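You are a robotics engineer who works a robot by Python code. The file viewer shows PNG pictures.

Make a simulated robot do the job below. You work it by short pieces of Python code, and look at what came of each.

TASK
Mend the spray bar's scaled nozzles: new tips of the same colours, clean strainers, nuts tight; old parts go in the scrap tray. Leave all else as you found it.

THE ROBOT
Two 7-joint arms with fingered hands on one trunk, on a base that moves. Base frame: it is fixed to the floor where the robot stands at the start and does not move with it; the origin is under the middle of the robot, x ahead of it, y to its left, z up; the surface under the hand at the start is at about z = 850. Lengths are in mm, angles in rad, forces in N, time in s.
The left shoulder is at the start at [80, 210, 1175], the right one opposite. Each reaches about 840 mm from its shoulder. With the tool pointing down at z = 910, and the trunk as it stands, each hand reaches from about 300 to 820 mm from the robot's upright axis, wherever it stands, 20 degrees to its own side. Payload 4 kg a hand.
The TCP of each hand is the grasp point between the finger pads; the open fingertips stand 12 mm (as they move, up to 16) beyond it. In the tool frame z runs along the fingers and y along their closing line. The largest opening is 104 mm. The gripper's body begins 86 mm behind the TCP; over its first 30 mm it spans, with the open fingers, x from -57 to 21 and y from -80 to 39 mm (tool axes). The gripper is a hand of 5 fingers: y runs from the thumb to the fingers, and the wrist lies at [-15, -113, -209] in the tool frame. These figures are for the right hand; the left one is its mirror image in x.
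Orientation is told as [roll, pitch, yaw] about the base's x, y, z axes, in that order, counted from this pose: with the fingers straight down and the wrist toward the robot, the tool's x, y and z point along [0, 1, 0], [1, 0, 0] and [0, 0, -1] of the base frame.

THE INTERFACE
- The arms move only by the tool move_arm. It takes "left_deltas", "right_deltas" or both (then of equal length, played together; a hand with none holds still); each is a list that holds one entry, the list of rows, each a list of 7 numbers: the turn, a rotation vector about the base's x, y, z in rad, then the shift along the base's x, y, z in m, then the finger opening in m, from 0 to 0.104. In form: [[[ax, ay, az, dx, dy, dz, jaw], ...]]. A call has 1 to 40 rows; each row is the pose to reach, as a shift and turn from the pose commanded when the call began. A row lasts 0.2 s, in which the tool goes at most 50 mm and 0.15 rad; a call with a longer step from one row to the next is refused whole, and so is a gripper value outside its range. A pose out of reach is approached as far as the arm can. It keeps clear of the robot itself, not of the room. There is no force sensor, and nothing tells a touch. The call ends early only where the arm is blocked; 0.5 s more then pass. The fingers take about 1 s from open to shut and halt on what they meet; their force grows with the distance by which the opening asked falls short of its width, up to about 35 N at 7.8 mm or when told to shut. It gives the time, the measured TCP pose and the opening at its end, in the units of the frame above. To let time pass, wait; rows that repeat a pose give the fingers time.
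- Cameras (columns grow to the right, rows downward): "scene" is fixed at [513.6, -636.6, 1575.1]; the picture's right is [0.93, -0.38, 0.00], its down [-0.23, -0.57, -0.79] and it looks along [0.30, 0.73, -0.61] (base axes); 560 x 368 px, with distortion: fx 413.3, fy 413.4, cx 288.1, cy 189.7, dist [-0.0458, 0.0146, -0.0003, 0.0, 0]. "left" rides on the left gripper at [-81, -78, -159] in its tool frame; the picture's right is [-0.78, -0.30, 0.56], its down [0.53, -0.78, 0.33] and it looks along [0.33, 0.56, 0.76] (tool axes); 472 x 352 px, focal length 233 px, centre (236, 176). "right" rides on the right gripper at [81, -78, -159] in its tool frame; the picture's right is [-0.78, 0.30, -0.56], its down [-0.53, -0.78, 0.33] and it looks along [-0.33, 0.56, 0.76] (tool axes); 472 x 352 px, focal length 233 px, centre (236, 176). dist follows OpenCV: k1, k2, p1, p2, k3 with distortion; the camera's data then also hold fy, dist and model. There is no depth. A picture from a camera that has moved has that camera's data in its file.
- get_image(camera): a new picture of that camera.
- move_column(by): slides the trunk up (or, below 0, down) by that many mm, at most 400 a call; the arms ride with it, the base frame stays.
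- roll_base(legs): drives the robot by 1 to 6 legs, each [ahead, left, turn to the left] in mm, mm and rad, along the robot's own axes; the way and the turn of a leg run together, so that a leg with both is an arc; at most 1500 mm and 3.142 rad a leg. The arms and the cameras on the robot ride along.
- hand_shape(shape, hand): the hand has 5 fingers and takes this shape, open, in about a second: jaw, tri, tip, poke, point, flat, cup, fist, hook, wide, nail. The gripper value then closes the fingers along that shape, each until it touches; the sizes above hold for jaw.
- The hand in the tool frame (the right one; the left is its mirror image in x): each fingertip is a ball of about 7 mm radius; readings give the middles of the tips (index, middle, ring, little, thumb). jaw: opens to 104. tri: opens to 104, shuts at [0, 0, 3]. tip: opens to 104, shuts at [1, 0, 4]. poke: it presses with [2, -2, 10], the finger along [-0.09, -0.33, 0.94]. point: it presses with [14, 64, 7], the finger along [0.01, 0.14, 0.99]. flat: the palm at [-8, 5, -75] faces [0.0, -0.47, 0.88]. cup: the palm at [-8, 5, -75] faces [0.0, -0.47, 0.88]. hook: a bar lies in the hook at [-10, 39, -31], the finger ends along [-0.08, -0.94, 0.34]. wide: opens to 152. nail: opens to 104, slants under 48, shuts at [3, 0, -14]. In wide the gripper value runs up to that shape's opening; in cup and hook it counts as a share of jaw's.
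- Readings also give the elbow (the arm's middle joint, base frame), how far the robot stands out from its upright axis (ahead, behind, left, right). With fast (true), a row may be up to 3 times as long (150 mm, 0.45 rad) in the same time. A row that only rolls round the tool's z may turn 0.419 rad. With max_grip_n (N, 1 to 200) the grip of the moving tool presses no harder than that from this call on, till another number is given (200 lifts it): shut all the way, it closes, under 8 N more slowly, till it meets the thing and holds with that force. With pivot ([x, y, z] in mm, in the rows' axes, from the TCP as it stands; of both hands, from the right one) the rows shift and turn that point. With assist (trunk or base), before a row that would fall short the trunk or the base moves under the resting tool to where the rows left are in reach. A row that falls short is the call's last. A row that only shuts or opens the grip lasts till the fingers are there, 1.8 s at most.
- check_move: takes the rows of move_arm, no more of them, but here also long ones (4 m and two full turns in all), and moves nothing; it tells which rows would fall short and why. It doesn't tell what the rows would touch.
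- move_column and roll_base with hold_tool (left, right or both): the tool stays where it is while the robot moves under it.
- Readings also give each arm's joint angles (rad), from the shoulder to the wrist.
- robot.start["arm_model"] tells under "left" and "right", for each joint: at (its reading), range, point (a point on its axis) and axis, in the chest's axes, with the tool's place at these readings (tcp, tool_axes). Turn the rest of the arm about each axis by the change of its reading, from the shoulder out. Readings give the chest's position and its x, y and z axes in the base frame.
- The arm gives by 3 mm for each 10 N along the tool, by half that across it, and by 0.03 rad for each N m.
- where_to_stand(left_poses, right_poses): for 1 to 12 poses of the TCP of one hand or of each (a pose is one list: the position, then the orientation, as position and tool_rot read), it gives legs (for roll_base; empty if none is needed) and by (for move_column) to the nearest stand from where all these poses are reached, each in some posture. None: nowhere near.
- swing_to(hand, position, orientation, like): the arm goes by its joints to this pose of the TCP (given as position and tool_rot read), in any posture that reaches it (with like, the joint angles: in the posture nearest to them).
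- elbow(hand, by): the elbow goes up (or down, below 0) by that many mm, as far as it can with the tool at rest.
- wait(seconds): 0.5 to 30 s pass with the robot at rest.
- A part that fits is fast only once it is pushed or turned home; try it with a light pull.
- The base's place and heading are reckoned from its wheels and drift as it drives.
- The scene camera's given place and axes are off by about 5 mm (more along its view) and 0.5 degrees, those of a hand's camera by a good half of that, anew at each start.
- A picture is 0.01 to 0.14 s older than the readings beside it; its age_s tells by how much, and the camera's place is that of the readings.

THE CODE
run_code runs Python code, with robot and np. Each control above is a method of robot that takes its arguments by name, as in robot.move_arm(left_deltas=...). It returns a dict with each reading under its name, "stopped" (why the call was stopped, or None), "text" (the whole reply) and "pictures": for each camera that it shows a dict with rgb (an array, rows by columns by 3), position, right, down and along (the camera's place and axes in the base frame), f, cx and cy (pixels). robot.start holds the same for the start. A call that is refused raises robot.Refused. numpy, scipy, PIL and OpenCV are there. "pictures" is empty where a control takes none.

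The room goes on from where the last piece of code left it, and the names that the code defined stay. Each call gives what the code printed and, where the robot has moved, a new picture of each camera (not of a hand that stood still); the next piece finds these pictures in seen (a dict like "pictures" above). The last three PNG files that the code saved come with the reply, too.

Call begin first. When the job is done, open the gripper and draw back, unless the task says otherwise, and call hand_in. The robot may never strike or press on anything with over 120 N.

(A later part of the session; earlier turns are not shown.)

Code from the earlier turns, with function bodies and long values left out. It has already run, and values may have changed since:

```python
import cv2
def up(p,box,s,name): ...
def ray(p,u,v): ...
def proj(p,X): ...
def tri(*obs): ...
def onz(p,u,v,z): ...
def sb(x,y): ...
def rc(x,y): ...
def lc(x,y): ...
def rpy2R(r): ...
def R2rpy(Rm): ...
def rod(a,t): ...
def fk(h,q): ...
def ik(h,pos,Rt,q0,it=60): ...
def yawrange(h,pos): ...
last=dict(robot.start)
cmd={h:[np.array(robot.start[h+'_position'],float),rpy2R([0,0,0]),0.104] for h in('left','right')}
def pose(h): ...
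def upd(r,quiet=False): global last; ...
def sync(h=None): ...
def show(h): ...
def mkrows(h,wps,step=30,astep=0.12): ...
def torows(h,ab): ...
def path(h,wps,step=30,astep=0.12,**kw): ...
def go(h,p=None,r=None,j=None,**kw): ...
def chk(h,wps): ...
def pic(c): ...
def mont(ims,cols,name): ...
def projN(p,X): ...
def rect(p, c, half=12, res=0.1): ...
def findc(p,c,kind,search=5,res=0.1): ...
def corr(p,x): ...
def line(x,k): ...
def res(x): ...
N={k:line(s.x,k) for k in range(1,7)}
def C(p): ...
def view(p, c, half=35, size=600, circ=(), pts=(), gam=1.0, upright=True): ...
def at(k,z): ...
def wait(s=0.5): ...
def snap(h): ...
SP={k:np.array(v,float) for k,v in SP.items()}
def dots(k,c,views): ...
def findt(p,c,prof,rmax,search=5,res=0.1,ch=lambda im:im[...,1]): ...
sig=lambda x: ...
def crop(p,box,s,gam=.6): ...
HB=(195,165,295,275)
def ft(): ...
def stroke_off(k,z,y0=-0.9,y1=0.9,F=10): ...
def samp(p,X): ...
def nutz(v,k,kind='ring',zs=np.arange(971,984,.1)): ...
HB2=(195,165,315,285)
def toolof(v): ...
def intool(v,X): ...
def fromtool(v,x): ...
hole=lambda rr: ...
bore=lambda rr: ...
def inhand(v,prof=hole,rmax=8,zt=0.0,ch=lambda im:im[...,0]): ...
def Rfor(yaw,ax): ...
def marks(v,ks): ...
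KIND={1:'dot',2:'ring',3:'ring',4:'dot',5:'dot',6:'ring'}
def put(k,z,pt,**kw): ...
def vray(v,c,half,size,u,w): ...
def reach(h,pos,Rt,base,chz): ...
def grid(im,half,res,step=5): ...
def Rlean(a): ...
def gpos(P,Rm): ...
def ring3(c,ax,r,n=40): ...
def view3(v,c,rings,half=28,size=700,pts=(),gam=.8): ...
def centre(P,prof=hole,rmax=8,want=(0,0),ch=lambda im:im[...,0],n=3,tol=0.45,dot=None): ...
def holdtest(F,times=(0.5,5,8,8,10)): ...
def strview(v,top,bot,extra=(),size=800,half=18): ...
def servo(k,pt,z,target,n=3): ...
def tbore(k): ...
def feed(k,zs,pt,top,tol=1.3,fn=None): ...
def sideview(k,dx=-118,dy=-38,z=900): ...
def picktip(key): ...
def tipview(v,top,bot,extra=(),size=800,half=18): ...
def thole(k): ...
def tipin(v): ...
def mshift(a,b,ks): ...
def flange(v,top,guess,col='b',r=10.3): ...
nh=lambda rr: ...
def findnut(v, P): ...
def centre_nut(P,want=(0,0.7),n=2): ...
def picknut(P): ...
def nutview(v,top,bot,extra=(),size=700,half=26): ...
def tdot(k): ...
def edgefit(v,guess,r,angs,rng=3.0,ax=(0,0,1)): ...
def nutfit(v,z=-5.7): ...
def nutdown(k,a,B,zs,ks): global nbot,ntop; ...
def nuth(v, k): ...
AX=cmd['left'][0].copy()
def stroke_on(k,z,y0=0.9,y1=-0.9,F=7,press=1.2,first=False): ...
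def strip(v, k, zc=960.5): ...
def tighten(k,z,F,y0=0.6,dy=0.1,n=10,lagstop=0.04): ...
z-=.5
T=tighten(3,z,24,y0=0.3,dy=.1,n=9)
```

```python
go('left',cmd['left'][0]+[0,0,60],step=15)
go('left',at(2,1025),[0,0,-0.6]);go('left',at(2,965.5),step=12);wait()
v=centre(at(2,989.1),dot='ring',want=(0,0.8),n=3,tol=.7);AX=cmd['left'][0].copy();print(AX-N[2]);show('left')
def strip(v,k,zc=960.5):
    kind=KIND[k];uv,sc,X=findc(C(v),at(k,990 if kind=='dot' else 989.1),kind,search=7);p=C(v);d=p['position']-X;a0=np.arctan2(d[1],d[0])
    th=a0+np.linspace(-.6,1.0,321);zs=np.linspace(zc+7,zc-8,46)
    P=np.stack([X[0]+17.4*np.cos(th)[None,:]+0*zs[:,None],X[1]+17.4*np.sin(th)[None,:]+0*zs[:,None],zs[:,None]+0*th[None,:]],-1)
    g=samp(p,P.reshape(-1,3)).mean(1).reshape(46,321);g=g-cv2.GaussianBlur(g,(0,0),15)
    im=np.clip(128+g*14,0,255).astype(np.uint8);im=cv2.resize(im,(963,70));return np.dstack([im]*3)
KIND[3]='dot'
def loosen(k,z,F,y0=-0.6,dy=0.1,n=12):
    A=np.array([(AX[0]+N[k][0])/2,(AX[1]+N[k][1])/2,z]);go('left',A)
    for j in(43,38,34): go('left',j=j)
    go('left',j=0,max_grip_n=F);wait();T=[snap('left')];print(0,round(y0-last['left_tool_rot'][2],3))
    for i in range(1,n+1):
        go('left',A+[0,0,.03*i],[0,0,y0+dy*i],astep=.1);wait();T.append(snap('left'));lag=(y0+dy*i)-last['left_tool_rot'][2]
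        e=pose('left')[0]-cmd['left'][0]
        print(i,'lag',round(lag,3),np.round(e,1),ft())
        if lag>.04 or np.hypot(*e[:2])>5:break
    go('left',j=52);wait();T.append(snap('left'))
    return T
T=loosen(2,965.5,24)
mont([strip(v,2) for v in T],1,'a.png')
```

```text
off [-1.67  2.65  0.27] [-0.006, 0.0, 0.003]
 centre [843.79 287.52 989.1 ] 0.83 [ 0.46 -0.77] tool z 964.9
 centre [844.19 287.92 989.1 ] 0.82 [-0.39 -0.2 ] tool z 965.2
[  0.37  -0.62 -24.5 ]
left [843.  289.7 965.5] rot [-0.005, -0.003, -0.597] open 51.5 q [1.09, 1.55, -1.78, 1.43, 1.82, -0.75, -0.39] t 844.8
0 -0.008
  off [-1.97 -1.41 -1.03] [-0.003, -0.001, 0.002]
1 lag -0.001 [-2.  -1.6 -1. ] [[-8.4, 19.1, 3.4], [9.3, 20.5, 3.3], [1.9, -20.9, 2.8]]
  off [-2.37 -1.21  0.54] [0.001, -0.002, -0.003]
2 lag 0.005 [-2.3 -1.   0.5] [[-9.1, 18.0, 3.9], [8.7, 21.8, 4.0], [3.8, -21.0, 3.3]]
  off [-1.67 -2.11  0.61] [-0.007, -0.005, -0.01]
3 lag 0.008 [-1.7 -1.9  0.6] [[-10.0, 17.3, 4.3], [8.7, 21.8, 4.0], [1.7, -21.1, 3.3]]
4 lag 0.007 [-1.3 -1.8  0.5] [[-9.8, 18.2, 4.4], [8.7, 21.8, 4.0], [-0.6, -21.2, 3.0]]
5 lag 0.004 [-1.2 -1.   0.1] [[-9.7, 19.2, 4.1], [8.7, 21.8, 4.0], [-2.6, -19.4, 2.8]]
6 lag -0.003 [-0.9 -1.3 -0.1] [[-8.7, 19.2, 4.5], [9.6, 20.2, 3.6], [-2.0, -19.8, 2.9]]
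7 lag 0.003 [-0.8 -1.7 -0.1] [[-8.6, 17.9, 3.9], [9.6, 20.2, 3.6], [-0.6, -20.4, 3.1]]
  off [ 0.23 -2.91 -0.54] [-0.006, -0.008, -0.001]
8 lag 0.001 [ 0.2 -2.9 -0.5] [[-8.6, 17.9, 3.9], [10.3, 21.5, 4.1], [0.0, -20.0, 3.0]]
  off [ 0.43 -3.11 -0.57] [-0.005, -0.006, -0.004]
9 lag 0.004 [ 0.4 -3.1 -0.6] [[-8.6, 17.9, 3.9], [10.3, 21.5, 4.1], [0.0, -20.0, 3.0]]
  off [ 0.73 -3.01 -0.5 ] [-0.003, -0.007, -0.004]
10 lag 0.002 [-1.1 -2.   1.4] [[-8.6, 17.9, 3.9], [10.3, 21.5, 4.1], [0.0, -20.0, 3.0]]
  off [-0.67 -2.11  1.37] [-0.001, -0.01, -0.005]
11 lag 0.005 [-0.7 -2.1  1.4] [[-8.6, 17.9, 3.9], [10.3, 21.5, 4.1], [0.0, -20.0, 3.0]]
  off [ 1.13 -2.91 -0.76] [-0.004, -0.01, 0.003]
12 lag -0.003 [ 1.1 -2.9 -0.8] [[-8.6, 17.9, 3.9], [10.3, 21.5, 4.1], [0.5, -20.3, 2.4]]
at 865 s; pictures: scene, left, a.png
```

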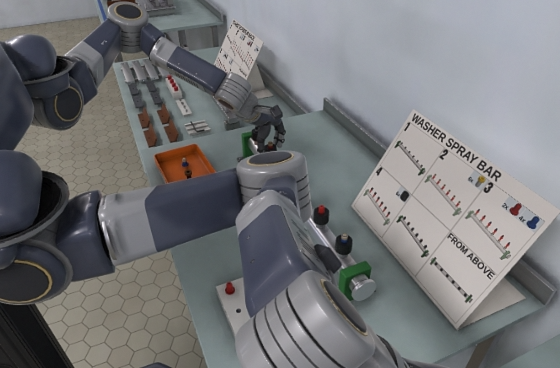

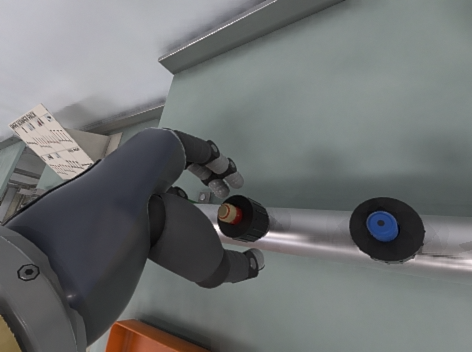

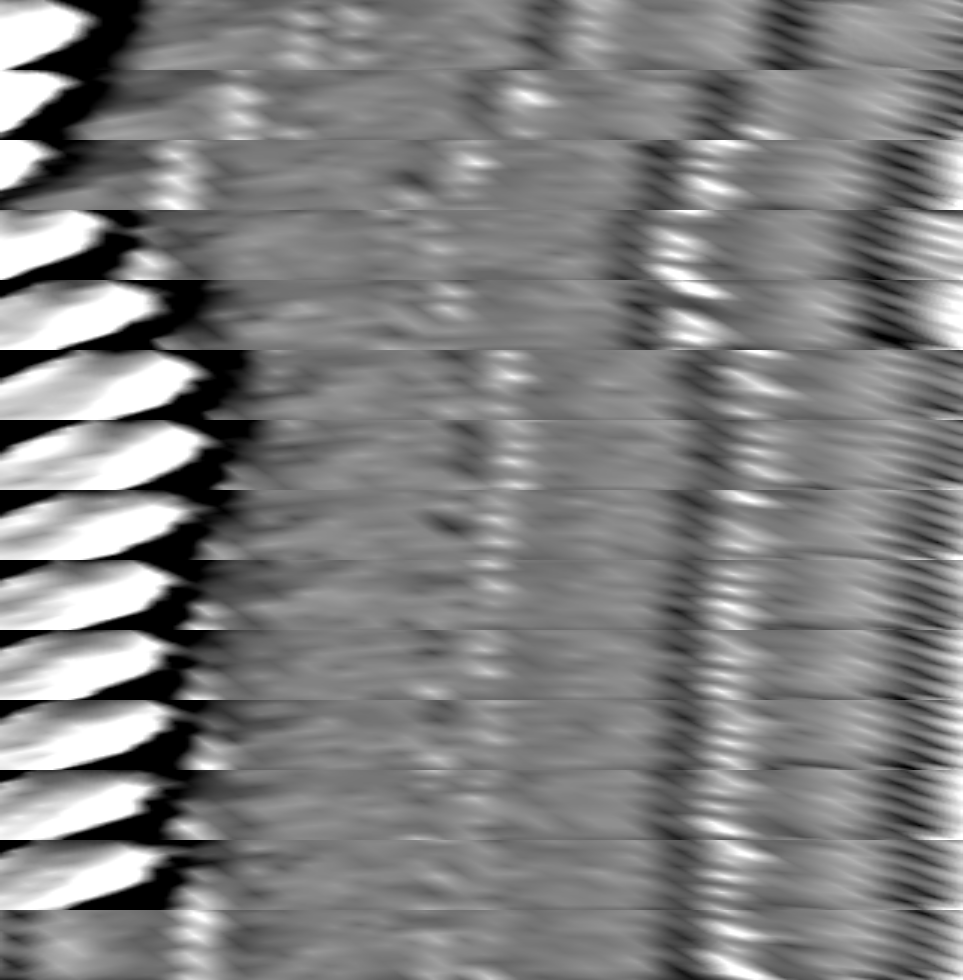

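```python
def unscrew(k,z,n0=8,nmax=14,y0=-0.9,y1=0.9,F=8):
    A=np.array([(AX[0]+N[k][0])/2,(AX[1]+N[k][1])/2,0]);dz=0.32*(y1-y0)
    for i in range(nmax):
        go('left',A+[0,0,z],[0,0,y0],j=52,astep=.14)
        for j in(42,35): go('left',j=j)
        go('left',j=0,max_grip_n=F)
        go('left',A+[0,0,z+dz+.3],[0,0,y1],astep=.11);z+=dz
        if i>=n0:
            go('left',A+[0,0,z+4.5]);wait();z1=pose('left')[0][2]
            print(i,'lift',round(z1-z,1),nutz(snap('left'),k,zs=np.arange(974,988,.1))[3])
            if z1>z+3.0: return z,True
            go('left',A+[0,0,z])
        go('left',j=52)
    return z,False
z,free=unscrew(2,966);print(z,free);show('left')
mont([crop(snap('left'),HB,6)],1,'a.png')
```

```text
off [-2.17  0.99 -0.88] [-0.004, -0.0, 0.001]
  off [-0.97  2.19  1.2 ] [-0.003, -0.001, 0.006]
  off [-2.37  0.89 -1.06] [0.002, -0.002, 0.005]
  off [-1.87  2.59  0.97] [0.003, -0.006, 0.003]
  off [-1.67  0.29 -2.48] [0.001, 0.0, 0.003]
8 lift 2.4 978.5
  off [-1.77  1.69  0.52] [-0.008, -0.003, 0.003]
  off [-1.67  1.89  0.32] [-0.006, -0.002, 0.005]
9 lift 3.2 979.1
971.7600000000002 True
left [843.9 288.7 975. ] rot [-0.001, -0.002, 0.903] open 27.8 q [0.75, 1.71, -1.9, 1.57, 1.06, -1.37, 1.85] t 982.8
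at 983 s; pictures: scene, left, a.png
```

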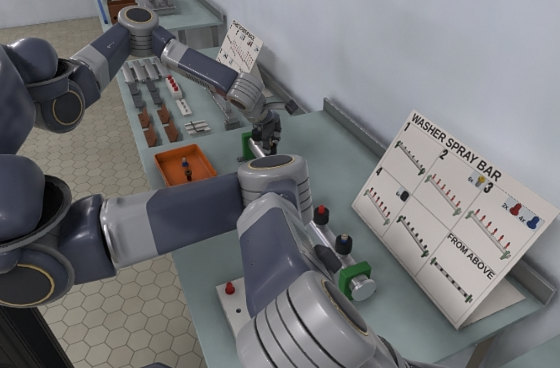

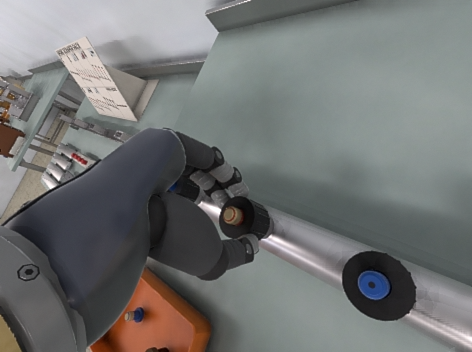

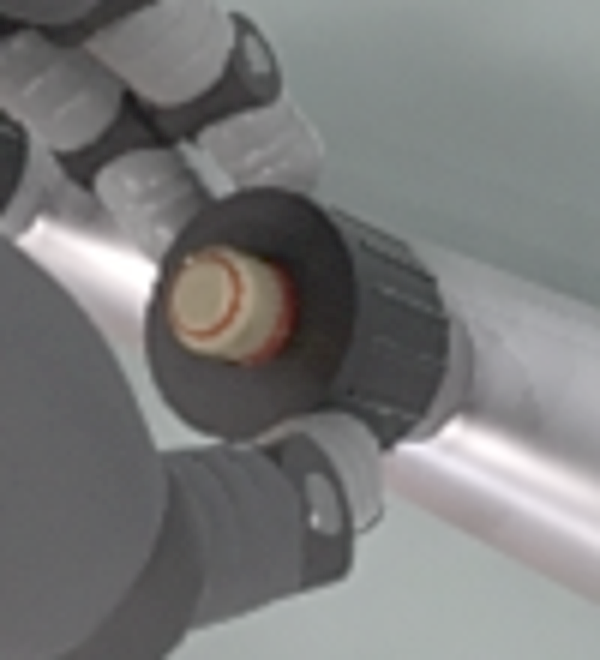

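```python
def unscrew(k,z,n0=8,nmax=14,y0=-0.9,y1=0.9,F=8):
    A=np.array([(AX[0]+N[k][0])/2,(AX[1]+N[k][1])/2,0]);dz=0.32*(y1-y0)
    for i in range(nmax):
        go('left',A+[0,0,z],[0,0,y0],j=52,astep=.14)
        for j in(42,35): go('left',j=j)
        go('left',j=0,max_grip_n=F)
        go('left',A+[0,0,z+dz+.3],[0,0,y1],astep=.11);z=min(z+dz,972)
        if i>=n0:
            go('left',A+[0,0,z+4.5]);wait();z1=pose('left')[0][2];hz=nutz(snap('left'),k,zs=np.arange(974,988,.1))[3]
            print(i,'lift',round(z1-z,1),hz)
            if hz>981.5: return z,True
            go('left',A+[0,0,z])
        go('left',j=52)
    return z,False
go('left',cmd['left'][0]-[0,0,3]);go('left',j=52)
z,free=unscrew(2,971.3,n0=0,nmax=3);print(z,free);show('left')
mont([crop(snap('left'),HB,6)],1,'a.png')
```

```text
off [1.33 1.29 1.7 ] [-0.004, -0.002, 0.003]
  off [0.23 2.59 0.52] [0.001, 0.0, 0.002]
0 lift 5.1 983.2
971.876 True
left [845.4 289.6 977. ] rot [0.001, -0.001, 0.902] open 27.8 q [0.75, 1.71, -1.9, 1.56, 1.06, -1.37, 1.84] t 997.0
at 997 s; pictures: scene, a.png
```

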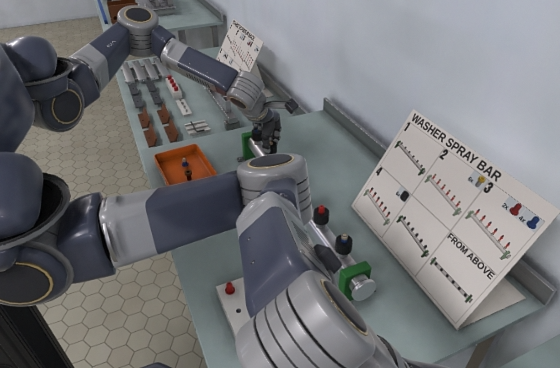

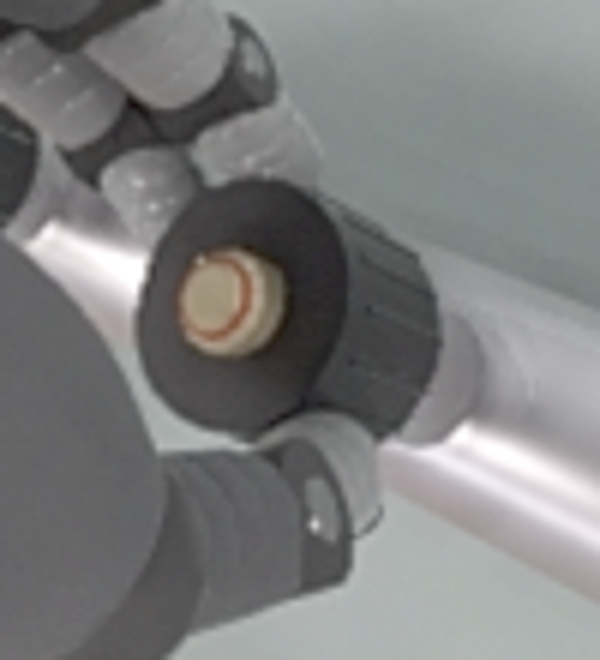

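```python
def liftnut(k):
    p=cmd['left'][0].copy()
    go('left',[p[0],p[1],1012],step=3,max_grip_n=4.5);go('left',[p[0],p[1],1040],step=8);wait();return snap('left')
def setnut(xy,yaw=0):
    go('left',[xy[0],xy[1],1035],[0,0,yaw],step=25);go('left',[xy[0],xy[1],880],step=20);wait();s=snap('left')
    go('left',[xy[0],xy[1],868.3],step=3);wait();show('left');go('left',j=38);go('left',j=50);go('left',[xy[0],xy[1],900],step=10);wait();return s,snap('left')
a=liftnut(2)
uv,sc,X=findc(C(a),at(2,989.1),'ring');print(X,sc,last['left_opening'])
s,b=setnut((730,245));NUT=np.array([730.5,245,877.3])
mont([crop(a,HB2,5),view(s,at(2,970),35,600,[(at(2,967.3),10.5),(at(2,959.3),11)],[N[2]],.7),crop(b,HB2,5)],3,'a.png')
```

```text
off [-0.67  2.59  0.4 ] [0.001, 0.0, 0.002]
[844.39 288.32 989.1 ] 0.3276795 28.7
  off [-2.2 -0.1  1.7] [-0.005, -0.001, 0.005]
left [728.9 246.8 869.6] rot [-0.004, -0.003, 0.005] open 28.2 q [1.27, 1.31, -2.02, 1.99, 0.53, -0.91, 1.13] t 1007.6
at 1011 s; pictures: scene, left, a.png
```

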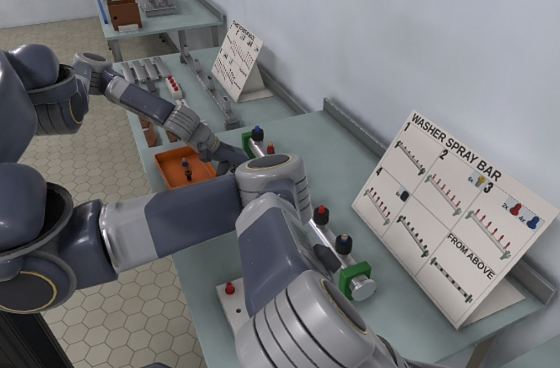

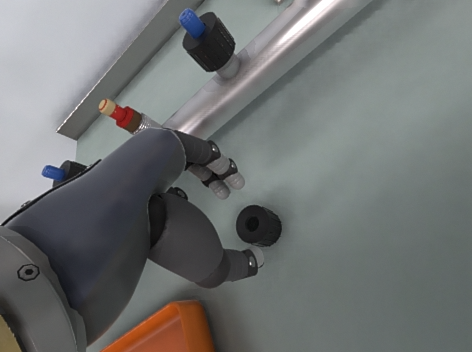

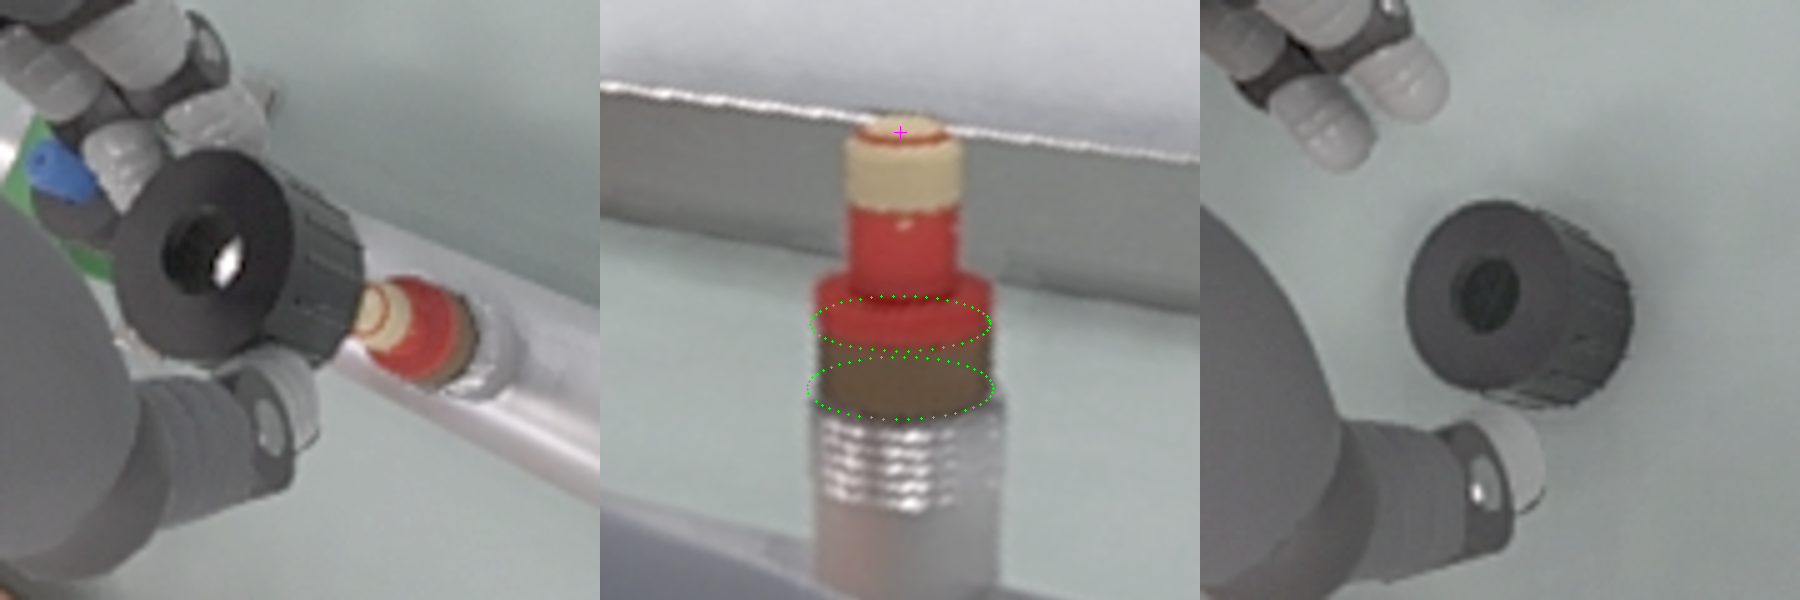

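```python
def takeoldtip(k,yaw=-0.3):
    go('left',[cmd['left'][0][0],cmd['left'][0][1],1030],step=30);go('left',at(k,1025),[0,0,yaw],j=30);go('left',at(k,983.3),step=10);wait()
    a=centre(at(k,989.1),dot='ring',want=(0,1.5),n=3,tol=.6);p=cmd['left'][0].copy()
    for j in(22,18,14.5,11): go('left',j=j)
    go('left',j=0,max_grip_n=2.5);wait();b=snap('left')
    go('left',p+[0,0,3],step=2);wait(2);c=snap('left');print(last['left_opening'],ft())
    return [a,b,c]
T=takeoldtip(2)
mont([crop(v,(210,180,285,255),8,.7) for v in T],3,'a.png')
print(chk('left',[(at(2,1030),None),([655,425,1000],[0,0,1.0]),([655,425,882],None),([592,425,890],None)])[:200])
```

```text
centre [845.99 290.72 989.1 ] 0.89 [-0.33  1.14] tool z 984.1
 centre [845.59 288.72 989.1 ] 0.88 [-0.16 -0.16] tool z 983.6
  off [-1.72 -1.83 -0.9 ] [-0.005, -0.003, 0.008]
3.5 [[-9.2, 11.6, 4.8], [9.4, 9.9, 4.2], [-0.2, -11.2, 4.5]]
every row is in reach
left fingertips at the last pose, as now bent (base frame): [[605.0, 430.0, 886.0], [589.0, 439.0, 886.0], [567.0, 434.0, 950.0], [557.0, 439.0, 956.0], [585.0, 416.0, 886.0]]
at 1025 s; pictures: scene, left, a.png
```

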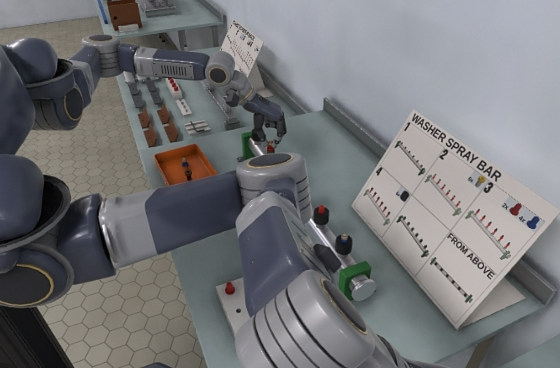

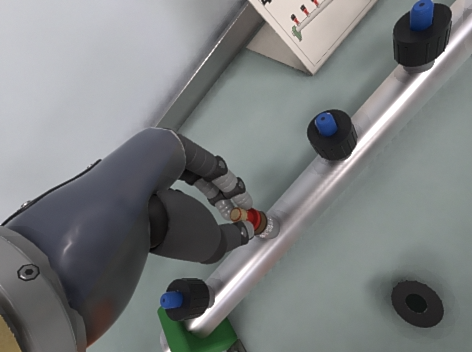

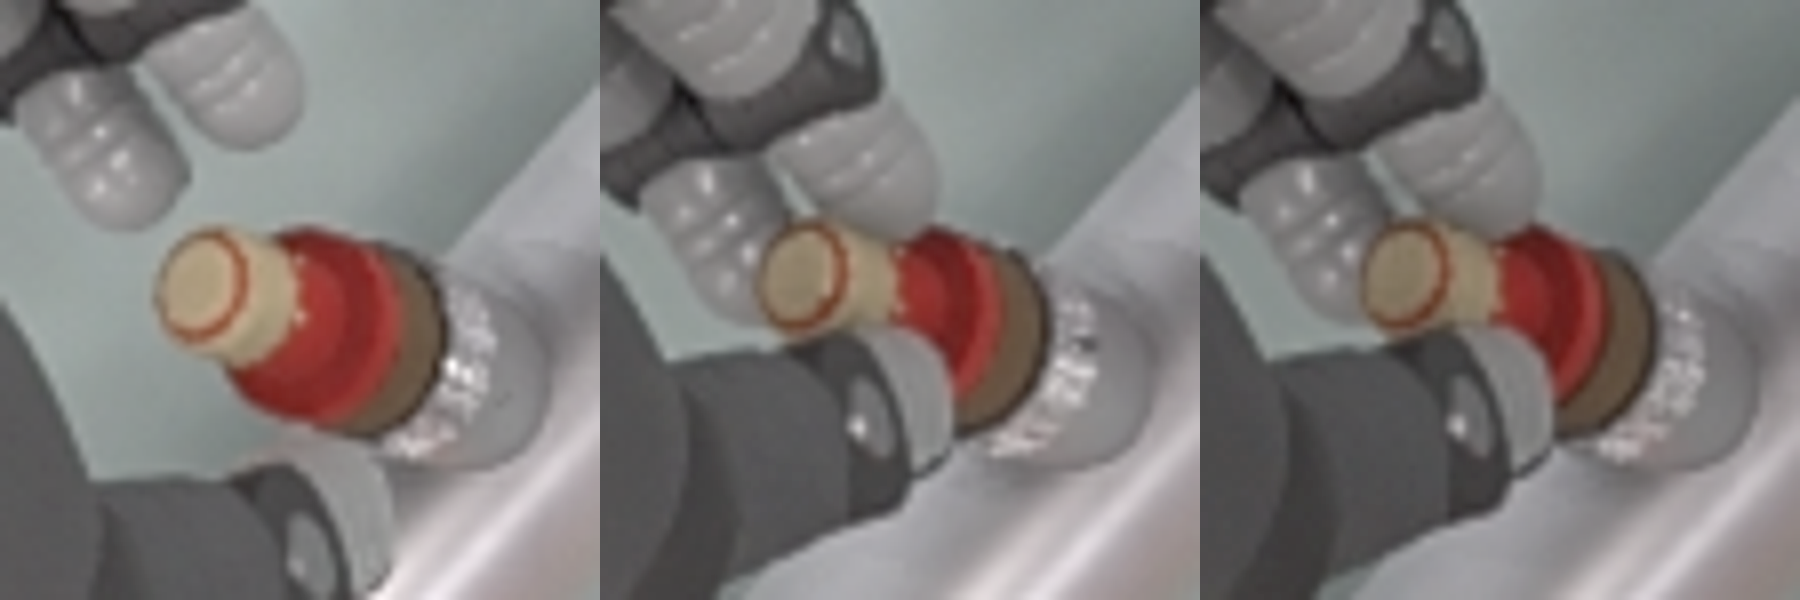

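```python
def toscrap(xy,z,j):
    p=cmd['left'][0].copy()
    go('left',[p[0],p[1],p[2]+22],step=3);go('left',[p[0],p[1],1035],step=12);a=snap('left')
    path('left',[([760,max(p[1],200),1035],[0,0,0.2]),([xy[0],xy[1],990],[0,0,1.0]),([xy[0],xy[1],z+15],None)],step=28)
    go('left',[xy[0],xy[1],z],step=6);print('open before release',last['left_opening']);go('left',j=j);wait();go('left',[xy[0],xy[1],950],step=20);wait();b=snap('left')
    return a,b
def takeoldstr(k,yaw=-0.3):
    path('left',[([cmd['left'][0][0],cmd['left'][0][1],1030],None),([760,max(N[k][1],200),1030],[0,0,0]),(at(k,1025),[0,0,yaw],34)],step=35)
    go('left',at(k,967.3),step=10);wait()
    a=centre(at(k,967.3),want=(0,1.0),n=3,tol=.6);p=cmd['left'][0].copy()
    for j in(29,25.5,22,18.5): go('left',j=j)
    go('left',j=0,max_grip_n=2.5);wait();b=snap('left')
    go('left',p+[0,0,6],step=2);wait(4);c=snap('left');print(last['left_opening'],ft())
    return [a,b,c]
a,b=toscrap((655,425),879,26)
T=takeoldstr(2)
mont([crop(a,HB,5.4),crop(b,(200,130,380,310),3.3),crop(T[0],HB,5.4),crop(T[1],HB,5.4),crop(T[2],HB,5.4)],3,'a.png')
```

```text
off [ 0.4  1.4 -2.3] [0.004, -0.004, -0.0]
open before release 3.4
  off [-0.09  1.08  2.5 ] [-0.005, -0.003, 0.007]
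 centre [845.19 287.22 967.3 ] 0.95 [ 0.19 -2.62] tool z 968.7
  off [-1.84  1.18  1.9 ] [-0.005, -0.004, 0.009]
 centre [843.99 288.12 967.3 ] 0.94 [-0.33 -0.32] tool z 968.4
  off [-1.84  1.48  1.9 ] [-0.005, -0.004, 0.009]
  off [-1.84  1.48  1.9 ] [-0.005, -0.004, 0.009]
  off [-1.84  1.48  1.9 ] [-0.005, -0.004, 0.009]
  off [-1.84  1.48  1.9 ] [-0.005, -0.004, 0.009]
  off [-1.84  1.58  1.8 ] [-0.003, -0.004, 0.009]
2.8 [[-8.3, 7.4, 4.7], [9.6, 12.1, 3.5], [0.9, -7.0, 2.8]]
at 1054 s; pictures: scene, left, a.png
```

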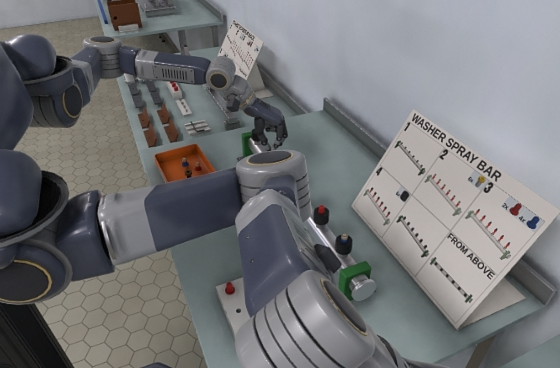

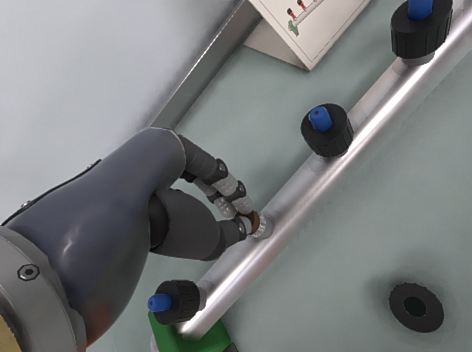

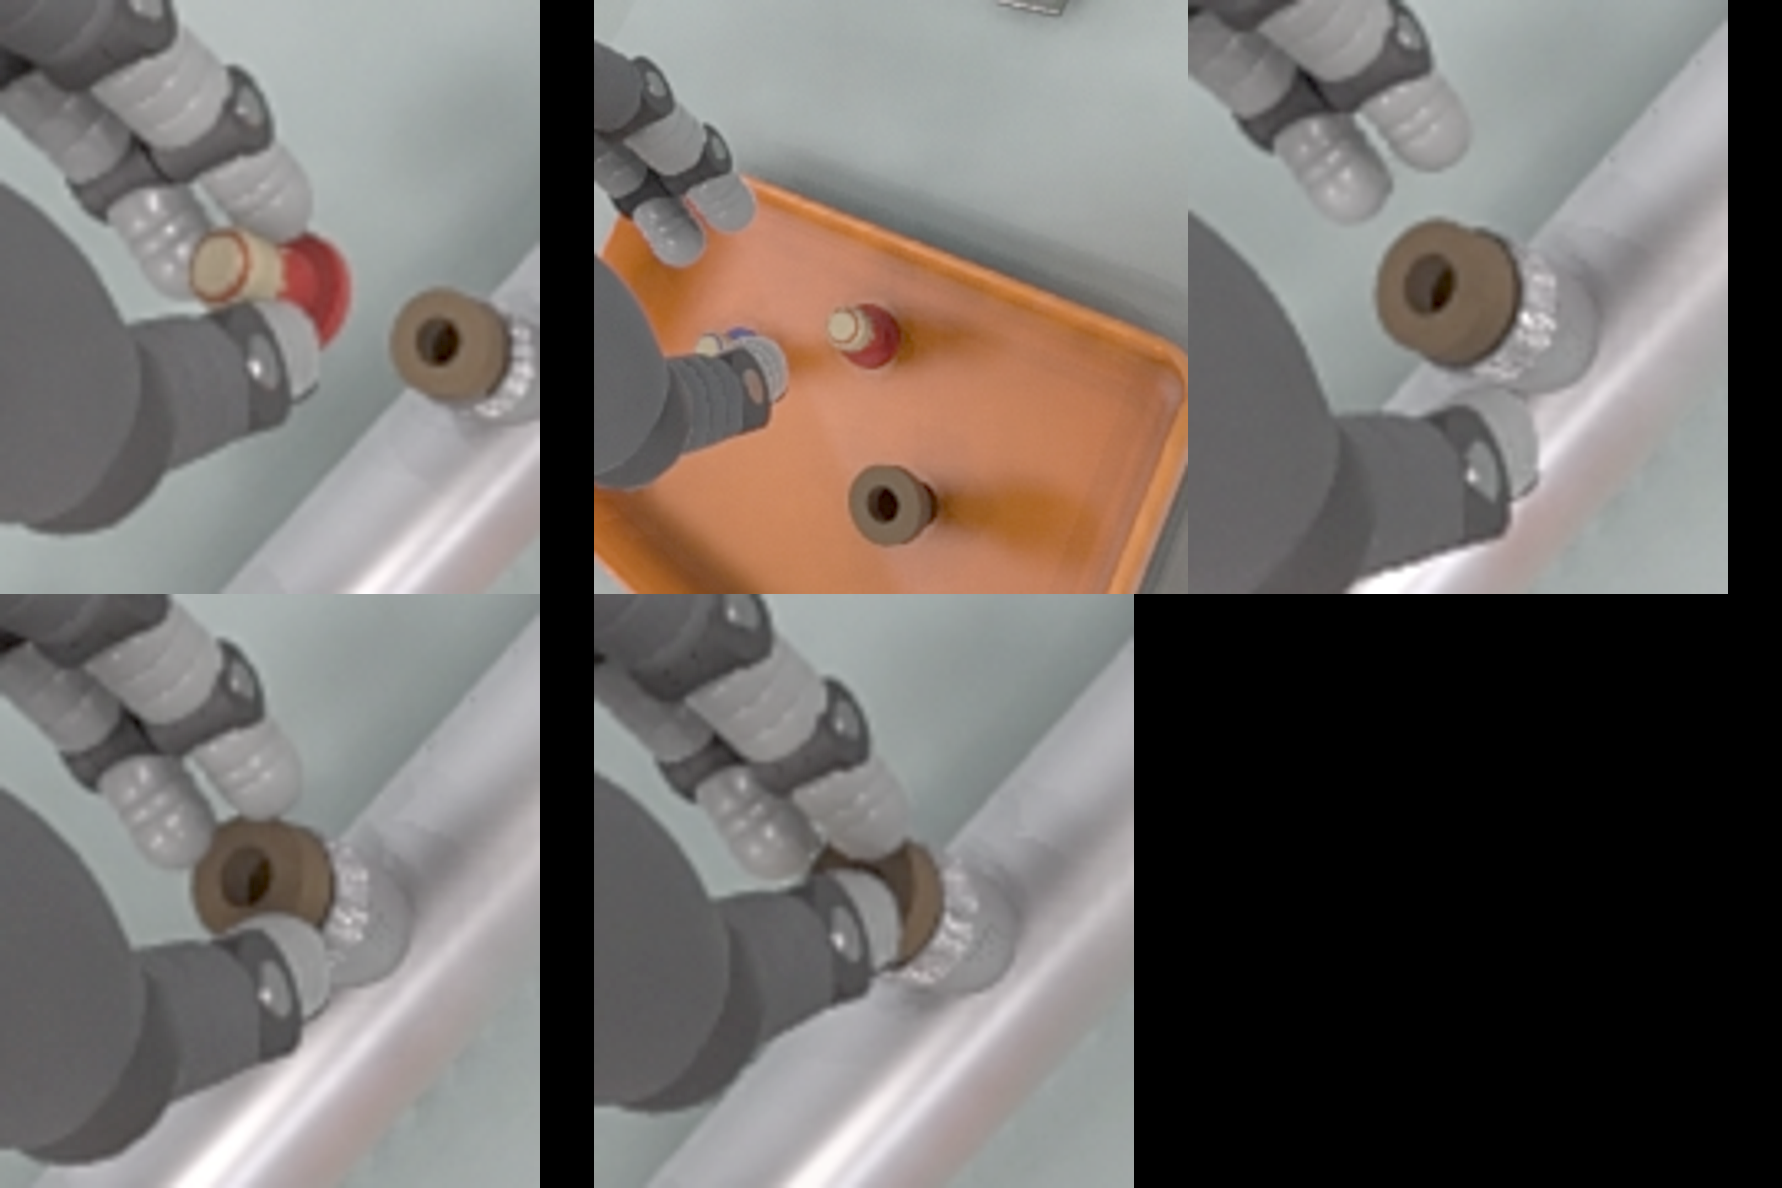

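```python
go('left',j=34);p=cmd['left'][0].copy();p[2]=964.5
go('left',p,step=4);wait();show('left')
a=centre(at(2,967.3),want=(0,1.0),n=3,tol=.6);p=cmd['left'][0].copy()
for j in(29,25.5,22,18.5): go('left',j=j)
go('left',j=0,max_grip_n=3);wait();b=snap('left');print(last['left_opening'],ft())
go('left',p+[0,0,6],step=2);wait(4);c=snap('left');print(last['left_opening'],ft());show('left')
mont([crop(v,(210,180,285,255),8,.7) for v in (a,b,c)],3,'a.png')
```

```text
left [844.2 286.4 965.5] rot [-0.004, -0.005, -0.291] open 34.8 q [1.12, 1.46, -1.69, 1.56, 1.33, -0.8, 0.21] t 1056.4
 centre [842.09 286.82 967.3 ] 0.95 [-1.85 -0.23] tool z 964.9
 centre [842.89 286.02 967.3 ] 0.94 [-1.89 -0.12] tool z 963.9
 centre [842.69 287.02 967.3 ] 0.95 [ 0.62 -0.2 ] tool z 964.8
13.7 [[-9.3, 14.1, 3.6], [8.8, 15.6, 4.1], [-0.1, -13.8, 3.7]]
  off [-1.65  1.92  0.5 ] [-0.006, -0.003, 0.008]
13.0 [[-7.4, 13.7, 4.0], [8.4, 13.9, 4.0], [-1.3, -14.7, 3.4]]
left [840.5 288.  971.2] rot [-0.003, -0.005, -0.292] open 13.0 q [1.13, 1.47, -1.68, 1.57, 1.34, -0.82, 0.21] t 1069.2
at 1069 s; pictures: scene, left, a.png
```

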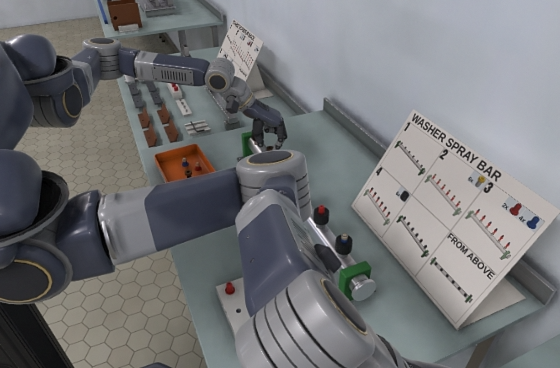

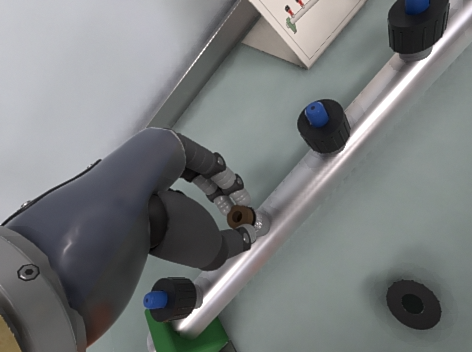

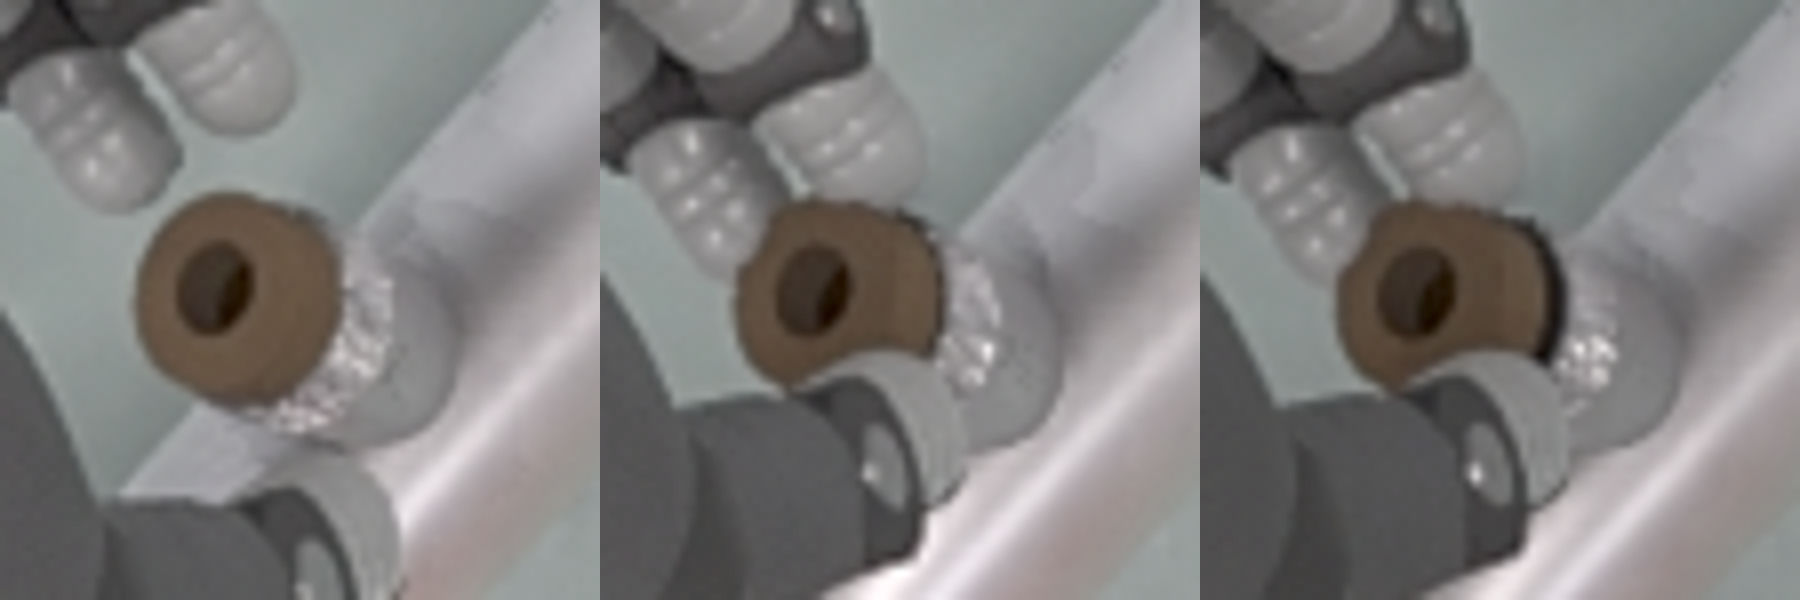

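```python
a,b=toscrap((592,425),886,36)
SP['s2']=np.array([678.2,-123.7,887]);SP['s3']=np.array([680.3,-179.1,887])
path('left',[([600,400,1030],None),([700,100,1030],[0,0,0]),(SP['s2']+[0,0,80],[0,0,-0.7],30)],step=35)
go('left',SP['s2']+[0,0,10],step=12);wait()
c=centre(SP['s2'],want=(0,1.0),n=3,tol=.6);p=cmd['left'][0].copy()
prev=None
for zz in(890,888.5,887,885.5,884):
    go('left',[p[0],p[1],zz],step=2);wait();v=snap('left')
    uv,sc,X=findc(C(v),SP['b2'],'dot');uv2,sc2,X2=findt(C(v),SP['s2'],hole,8)
    print(zz,pose('left')[0][2],round(toolof(v)[0][2],1),uv,uv2,ft())
mont([crop(a,HB,5.4),crop(b,(200,130,380,310),3.3),crop(v,HB,5.4)],3,'a.png')
```

```text
off [-2.3  1.2  1.2] [-0.0, -0.002, -0.001]
open before release 11.6
  off [-2.4  1.   1.5] [-0.0, -0.002, -0.001]
 centre [ 679.8 -123.   887. ] 0.92 [ 1.64 -0.98] tool z 897.7
  off [-0.21  2.18 -1.5 ] [-0.003, -0.002, 0.006]
 centre [ 678.5 -124.   887. ] 0.92 [-0.55  0.3 ] tool z 896.6
 centre [ 678.5 -123.9  887. ] 0.91 [-0.66  0.08] tool z 896.7
  off [-1.94  0.78 -1.4 ] [-0.003, -0.002, 0.006]
890 888.5 891.1 [327.53 163.26] [240.16 216.78] [[-9.6, 20.9, 3.8], [8.5, 21.8, 3.9], [0.3, -23.0, 3.3]]
888.5 889.3 889.5 [326.98 163.75] [239.48 217.27] [[-9.6, 20.9, 3.8], [8.5, 21.8, 3.9], [0.3, -23.0, 3.3]]
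887 887.4 887.6 [325.72 162.62] [238.04 216.59] [[-9.6, 20.9, 3.8], [8.9, 23.3, 2.5], [0.3, -23.0, 3.3]]
  off [-2.54  1.28  1.9 ] [-0.003, -0.001, 0.003]
885.5 887.4 887.5 [325.96 162.55] [238.12 216.6 ] [[-9.4, 20.6, 4.1], [8.8, 21.0, 2.6], [0.6, -21.3, 2.6]]
  off [-1.34 -0.32  4.7 ] [-0.005, -0.003, 0.003]
884 888.7 888.2 [325.65 163.42] [237.83 217.27] [[-9.4, 20.6, 4.1], [8.8, 21.0, 2.6], [0.6, -21.3, 2.6]]
at 1098 s; pictures: scene, left, a.png
```

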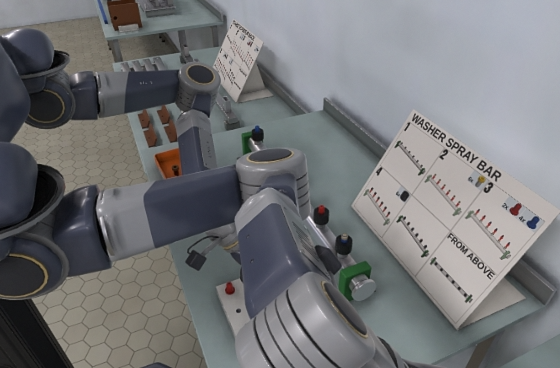

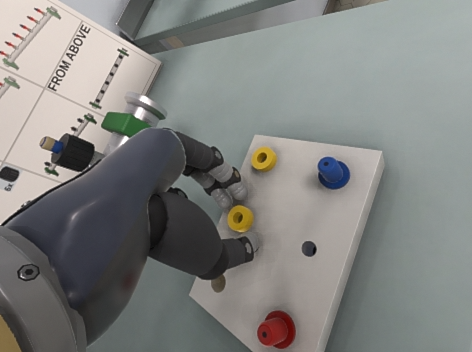

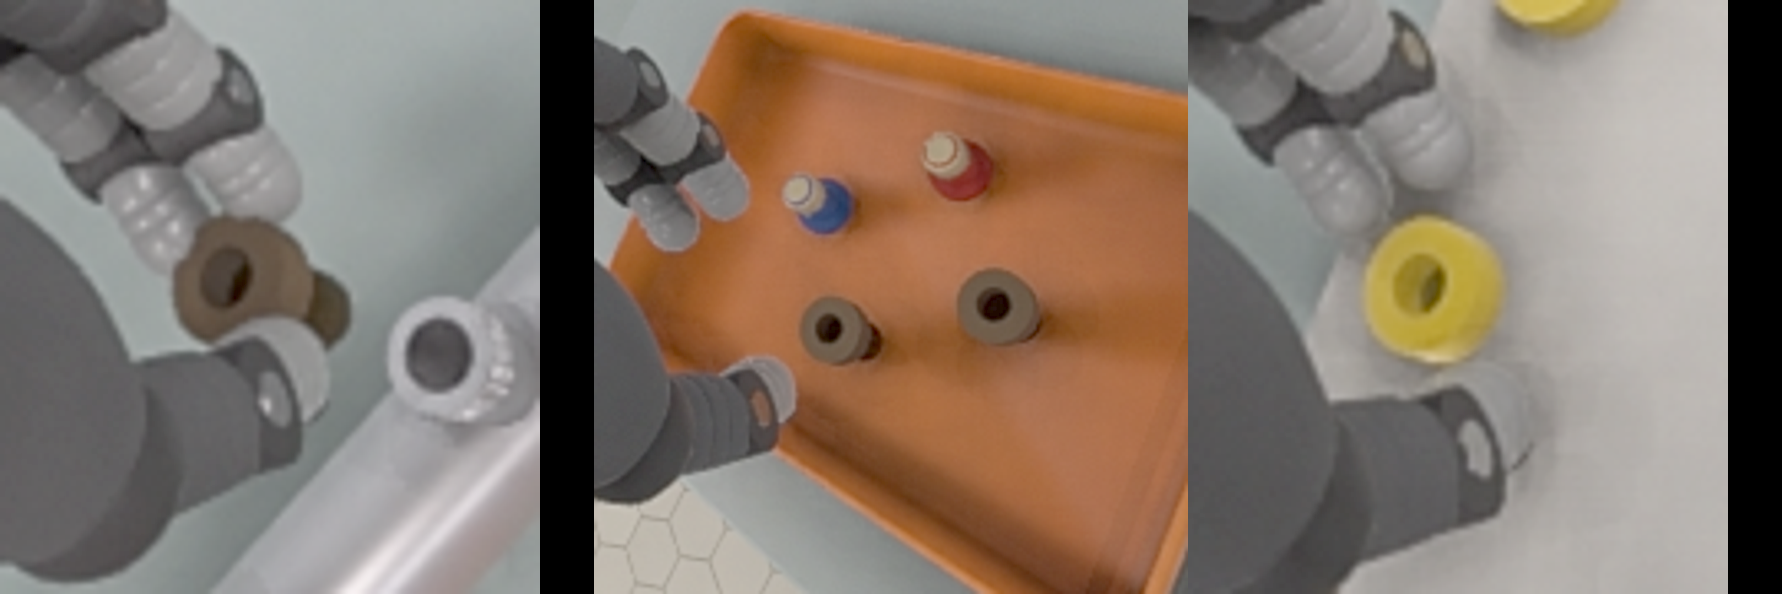

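```python
go('left',[p[0],p[1],887.0]);wait();c=centre(SP['s2'],want=(0,1.0),n=1,tol=1.2);p=cmd['left'][0].copy()
X0,_=inhand(c,zt=0.7);s0=intool(c,X0);print(s0)
for j in(25.5,22,18.5): go('left',j=j)
go('left',j=0,max_grip_n=2.5);wait();a=snap('left');print(last['left_opening'],ft())
go('left',p+[0,0,8],step=2);wait();b=snap('left');wait(5);c=snap('left');print(last['left_opening'],ft())
for v in(a,b,c): print(intool(v,inhand(v,zt=0.7)[0]))
mont([crop(v,(210,180,285,255),8,.7) for v in (a,b,c)],3,'a.png')
```

```text
centre [ 678.4 -124.2  887. ] 0.91 [0.23 0.18] tool z 887.6
[0.32 1.16 0.7 ]
16.9 [[-9.0, 14.8, 3.3], [8.8, 16.1, 3.9], [-0.5, -14.9, 1.4]]
16.9 [[-9.0, 14.8, 3.3], [8.8, 16.1, 3.9], [-0.5, -14.9, 1.4]]
[0.23 1.37 0.71]
[0.02 1.28 0.7 ]
[0.02 1.28 0.7 ]
at 1109 s; pictures: scene, left, a.png
```

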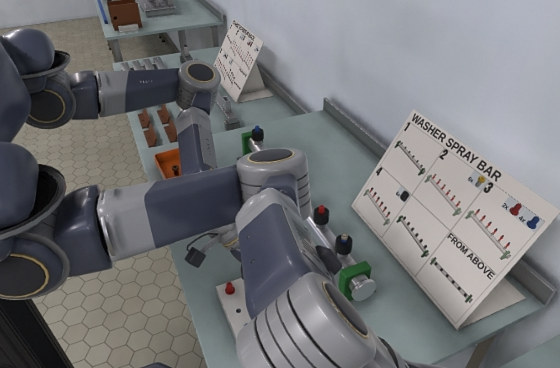

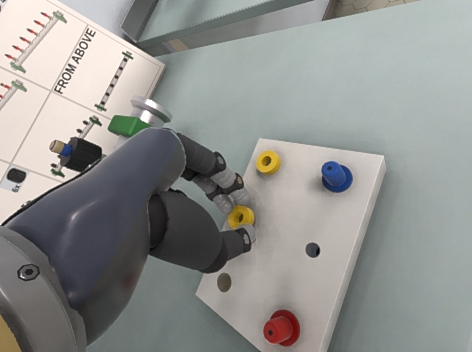

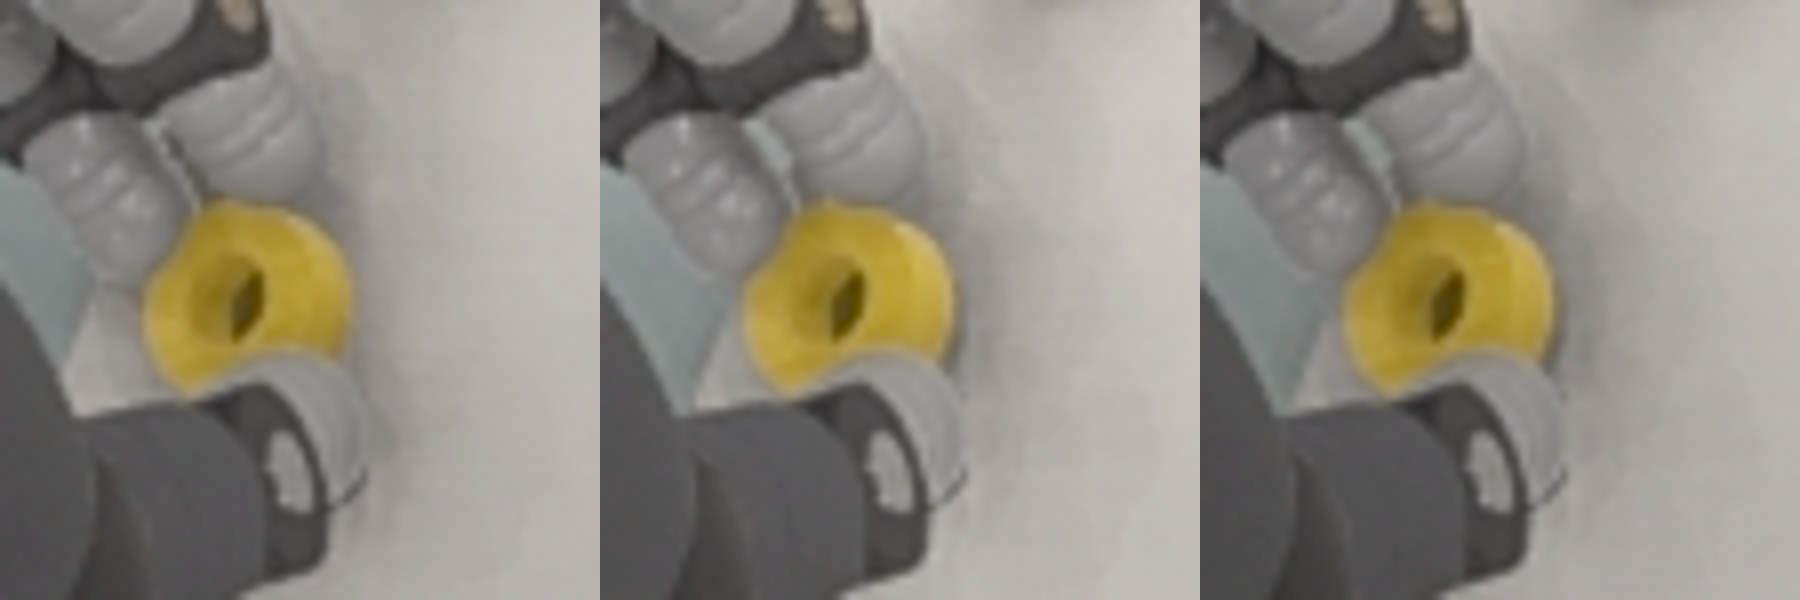

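```python
def regrip(p,dxy):
    go('left',p+[0,0,27.5],step=4);q=p+[dxy[0],dxy[1],27.5];go('left',q,step=8);go('left',q-[0,0,4.3],step=2);wait();a=snap('left')
    go('left',j=20);go('left',j=30);wait(1);b=snap('left')
    P=np.r_[fromtool(b,[0,1,0])[:2],910.0]
    go('left',cmd['left'][0]-[0,0,2.3]);wait();c=centre(P,want=(0,1.0),n=3,tol=.5)
    return P,[a,b,c]
P,T=regrip(p,(-23,10));show('left')
mont([crop(v,(210,180,285,255),8,.7) for v in T],3,'a.png')
```

```text
off [-2.54 -0.42  0.3 ] [-0.002, -0.002, 0.006]
  off [-2.44 -0.32  0.5 ] [-0.002, -0.002, 0.006]
 centre [ 656.09 -114.22  910.  ] 0.93 [0.33 0.71] tool z 907.9
 centre [ 655.19 -112.82  910.  ] 0.92 [0.02 0.23] tool z 907.6
left [ 655.7 -113.9  907.2] rot [0.0, -0.003, -0.694] open 30.8 q [0.08, 1.39, -1.95, 1.81, 0.62, -1.04, 1.4] t 1117.8
at 1118 s; pictures: scene, left, a.png
```

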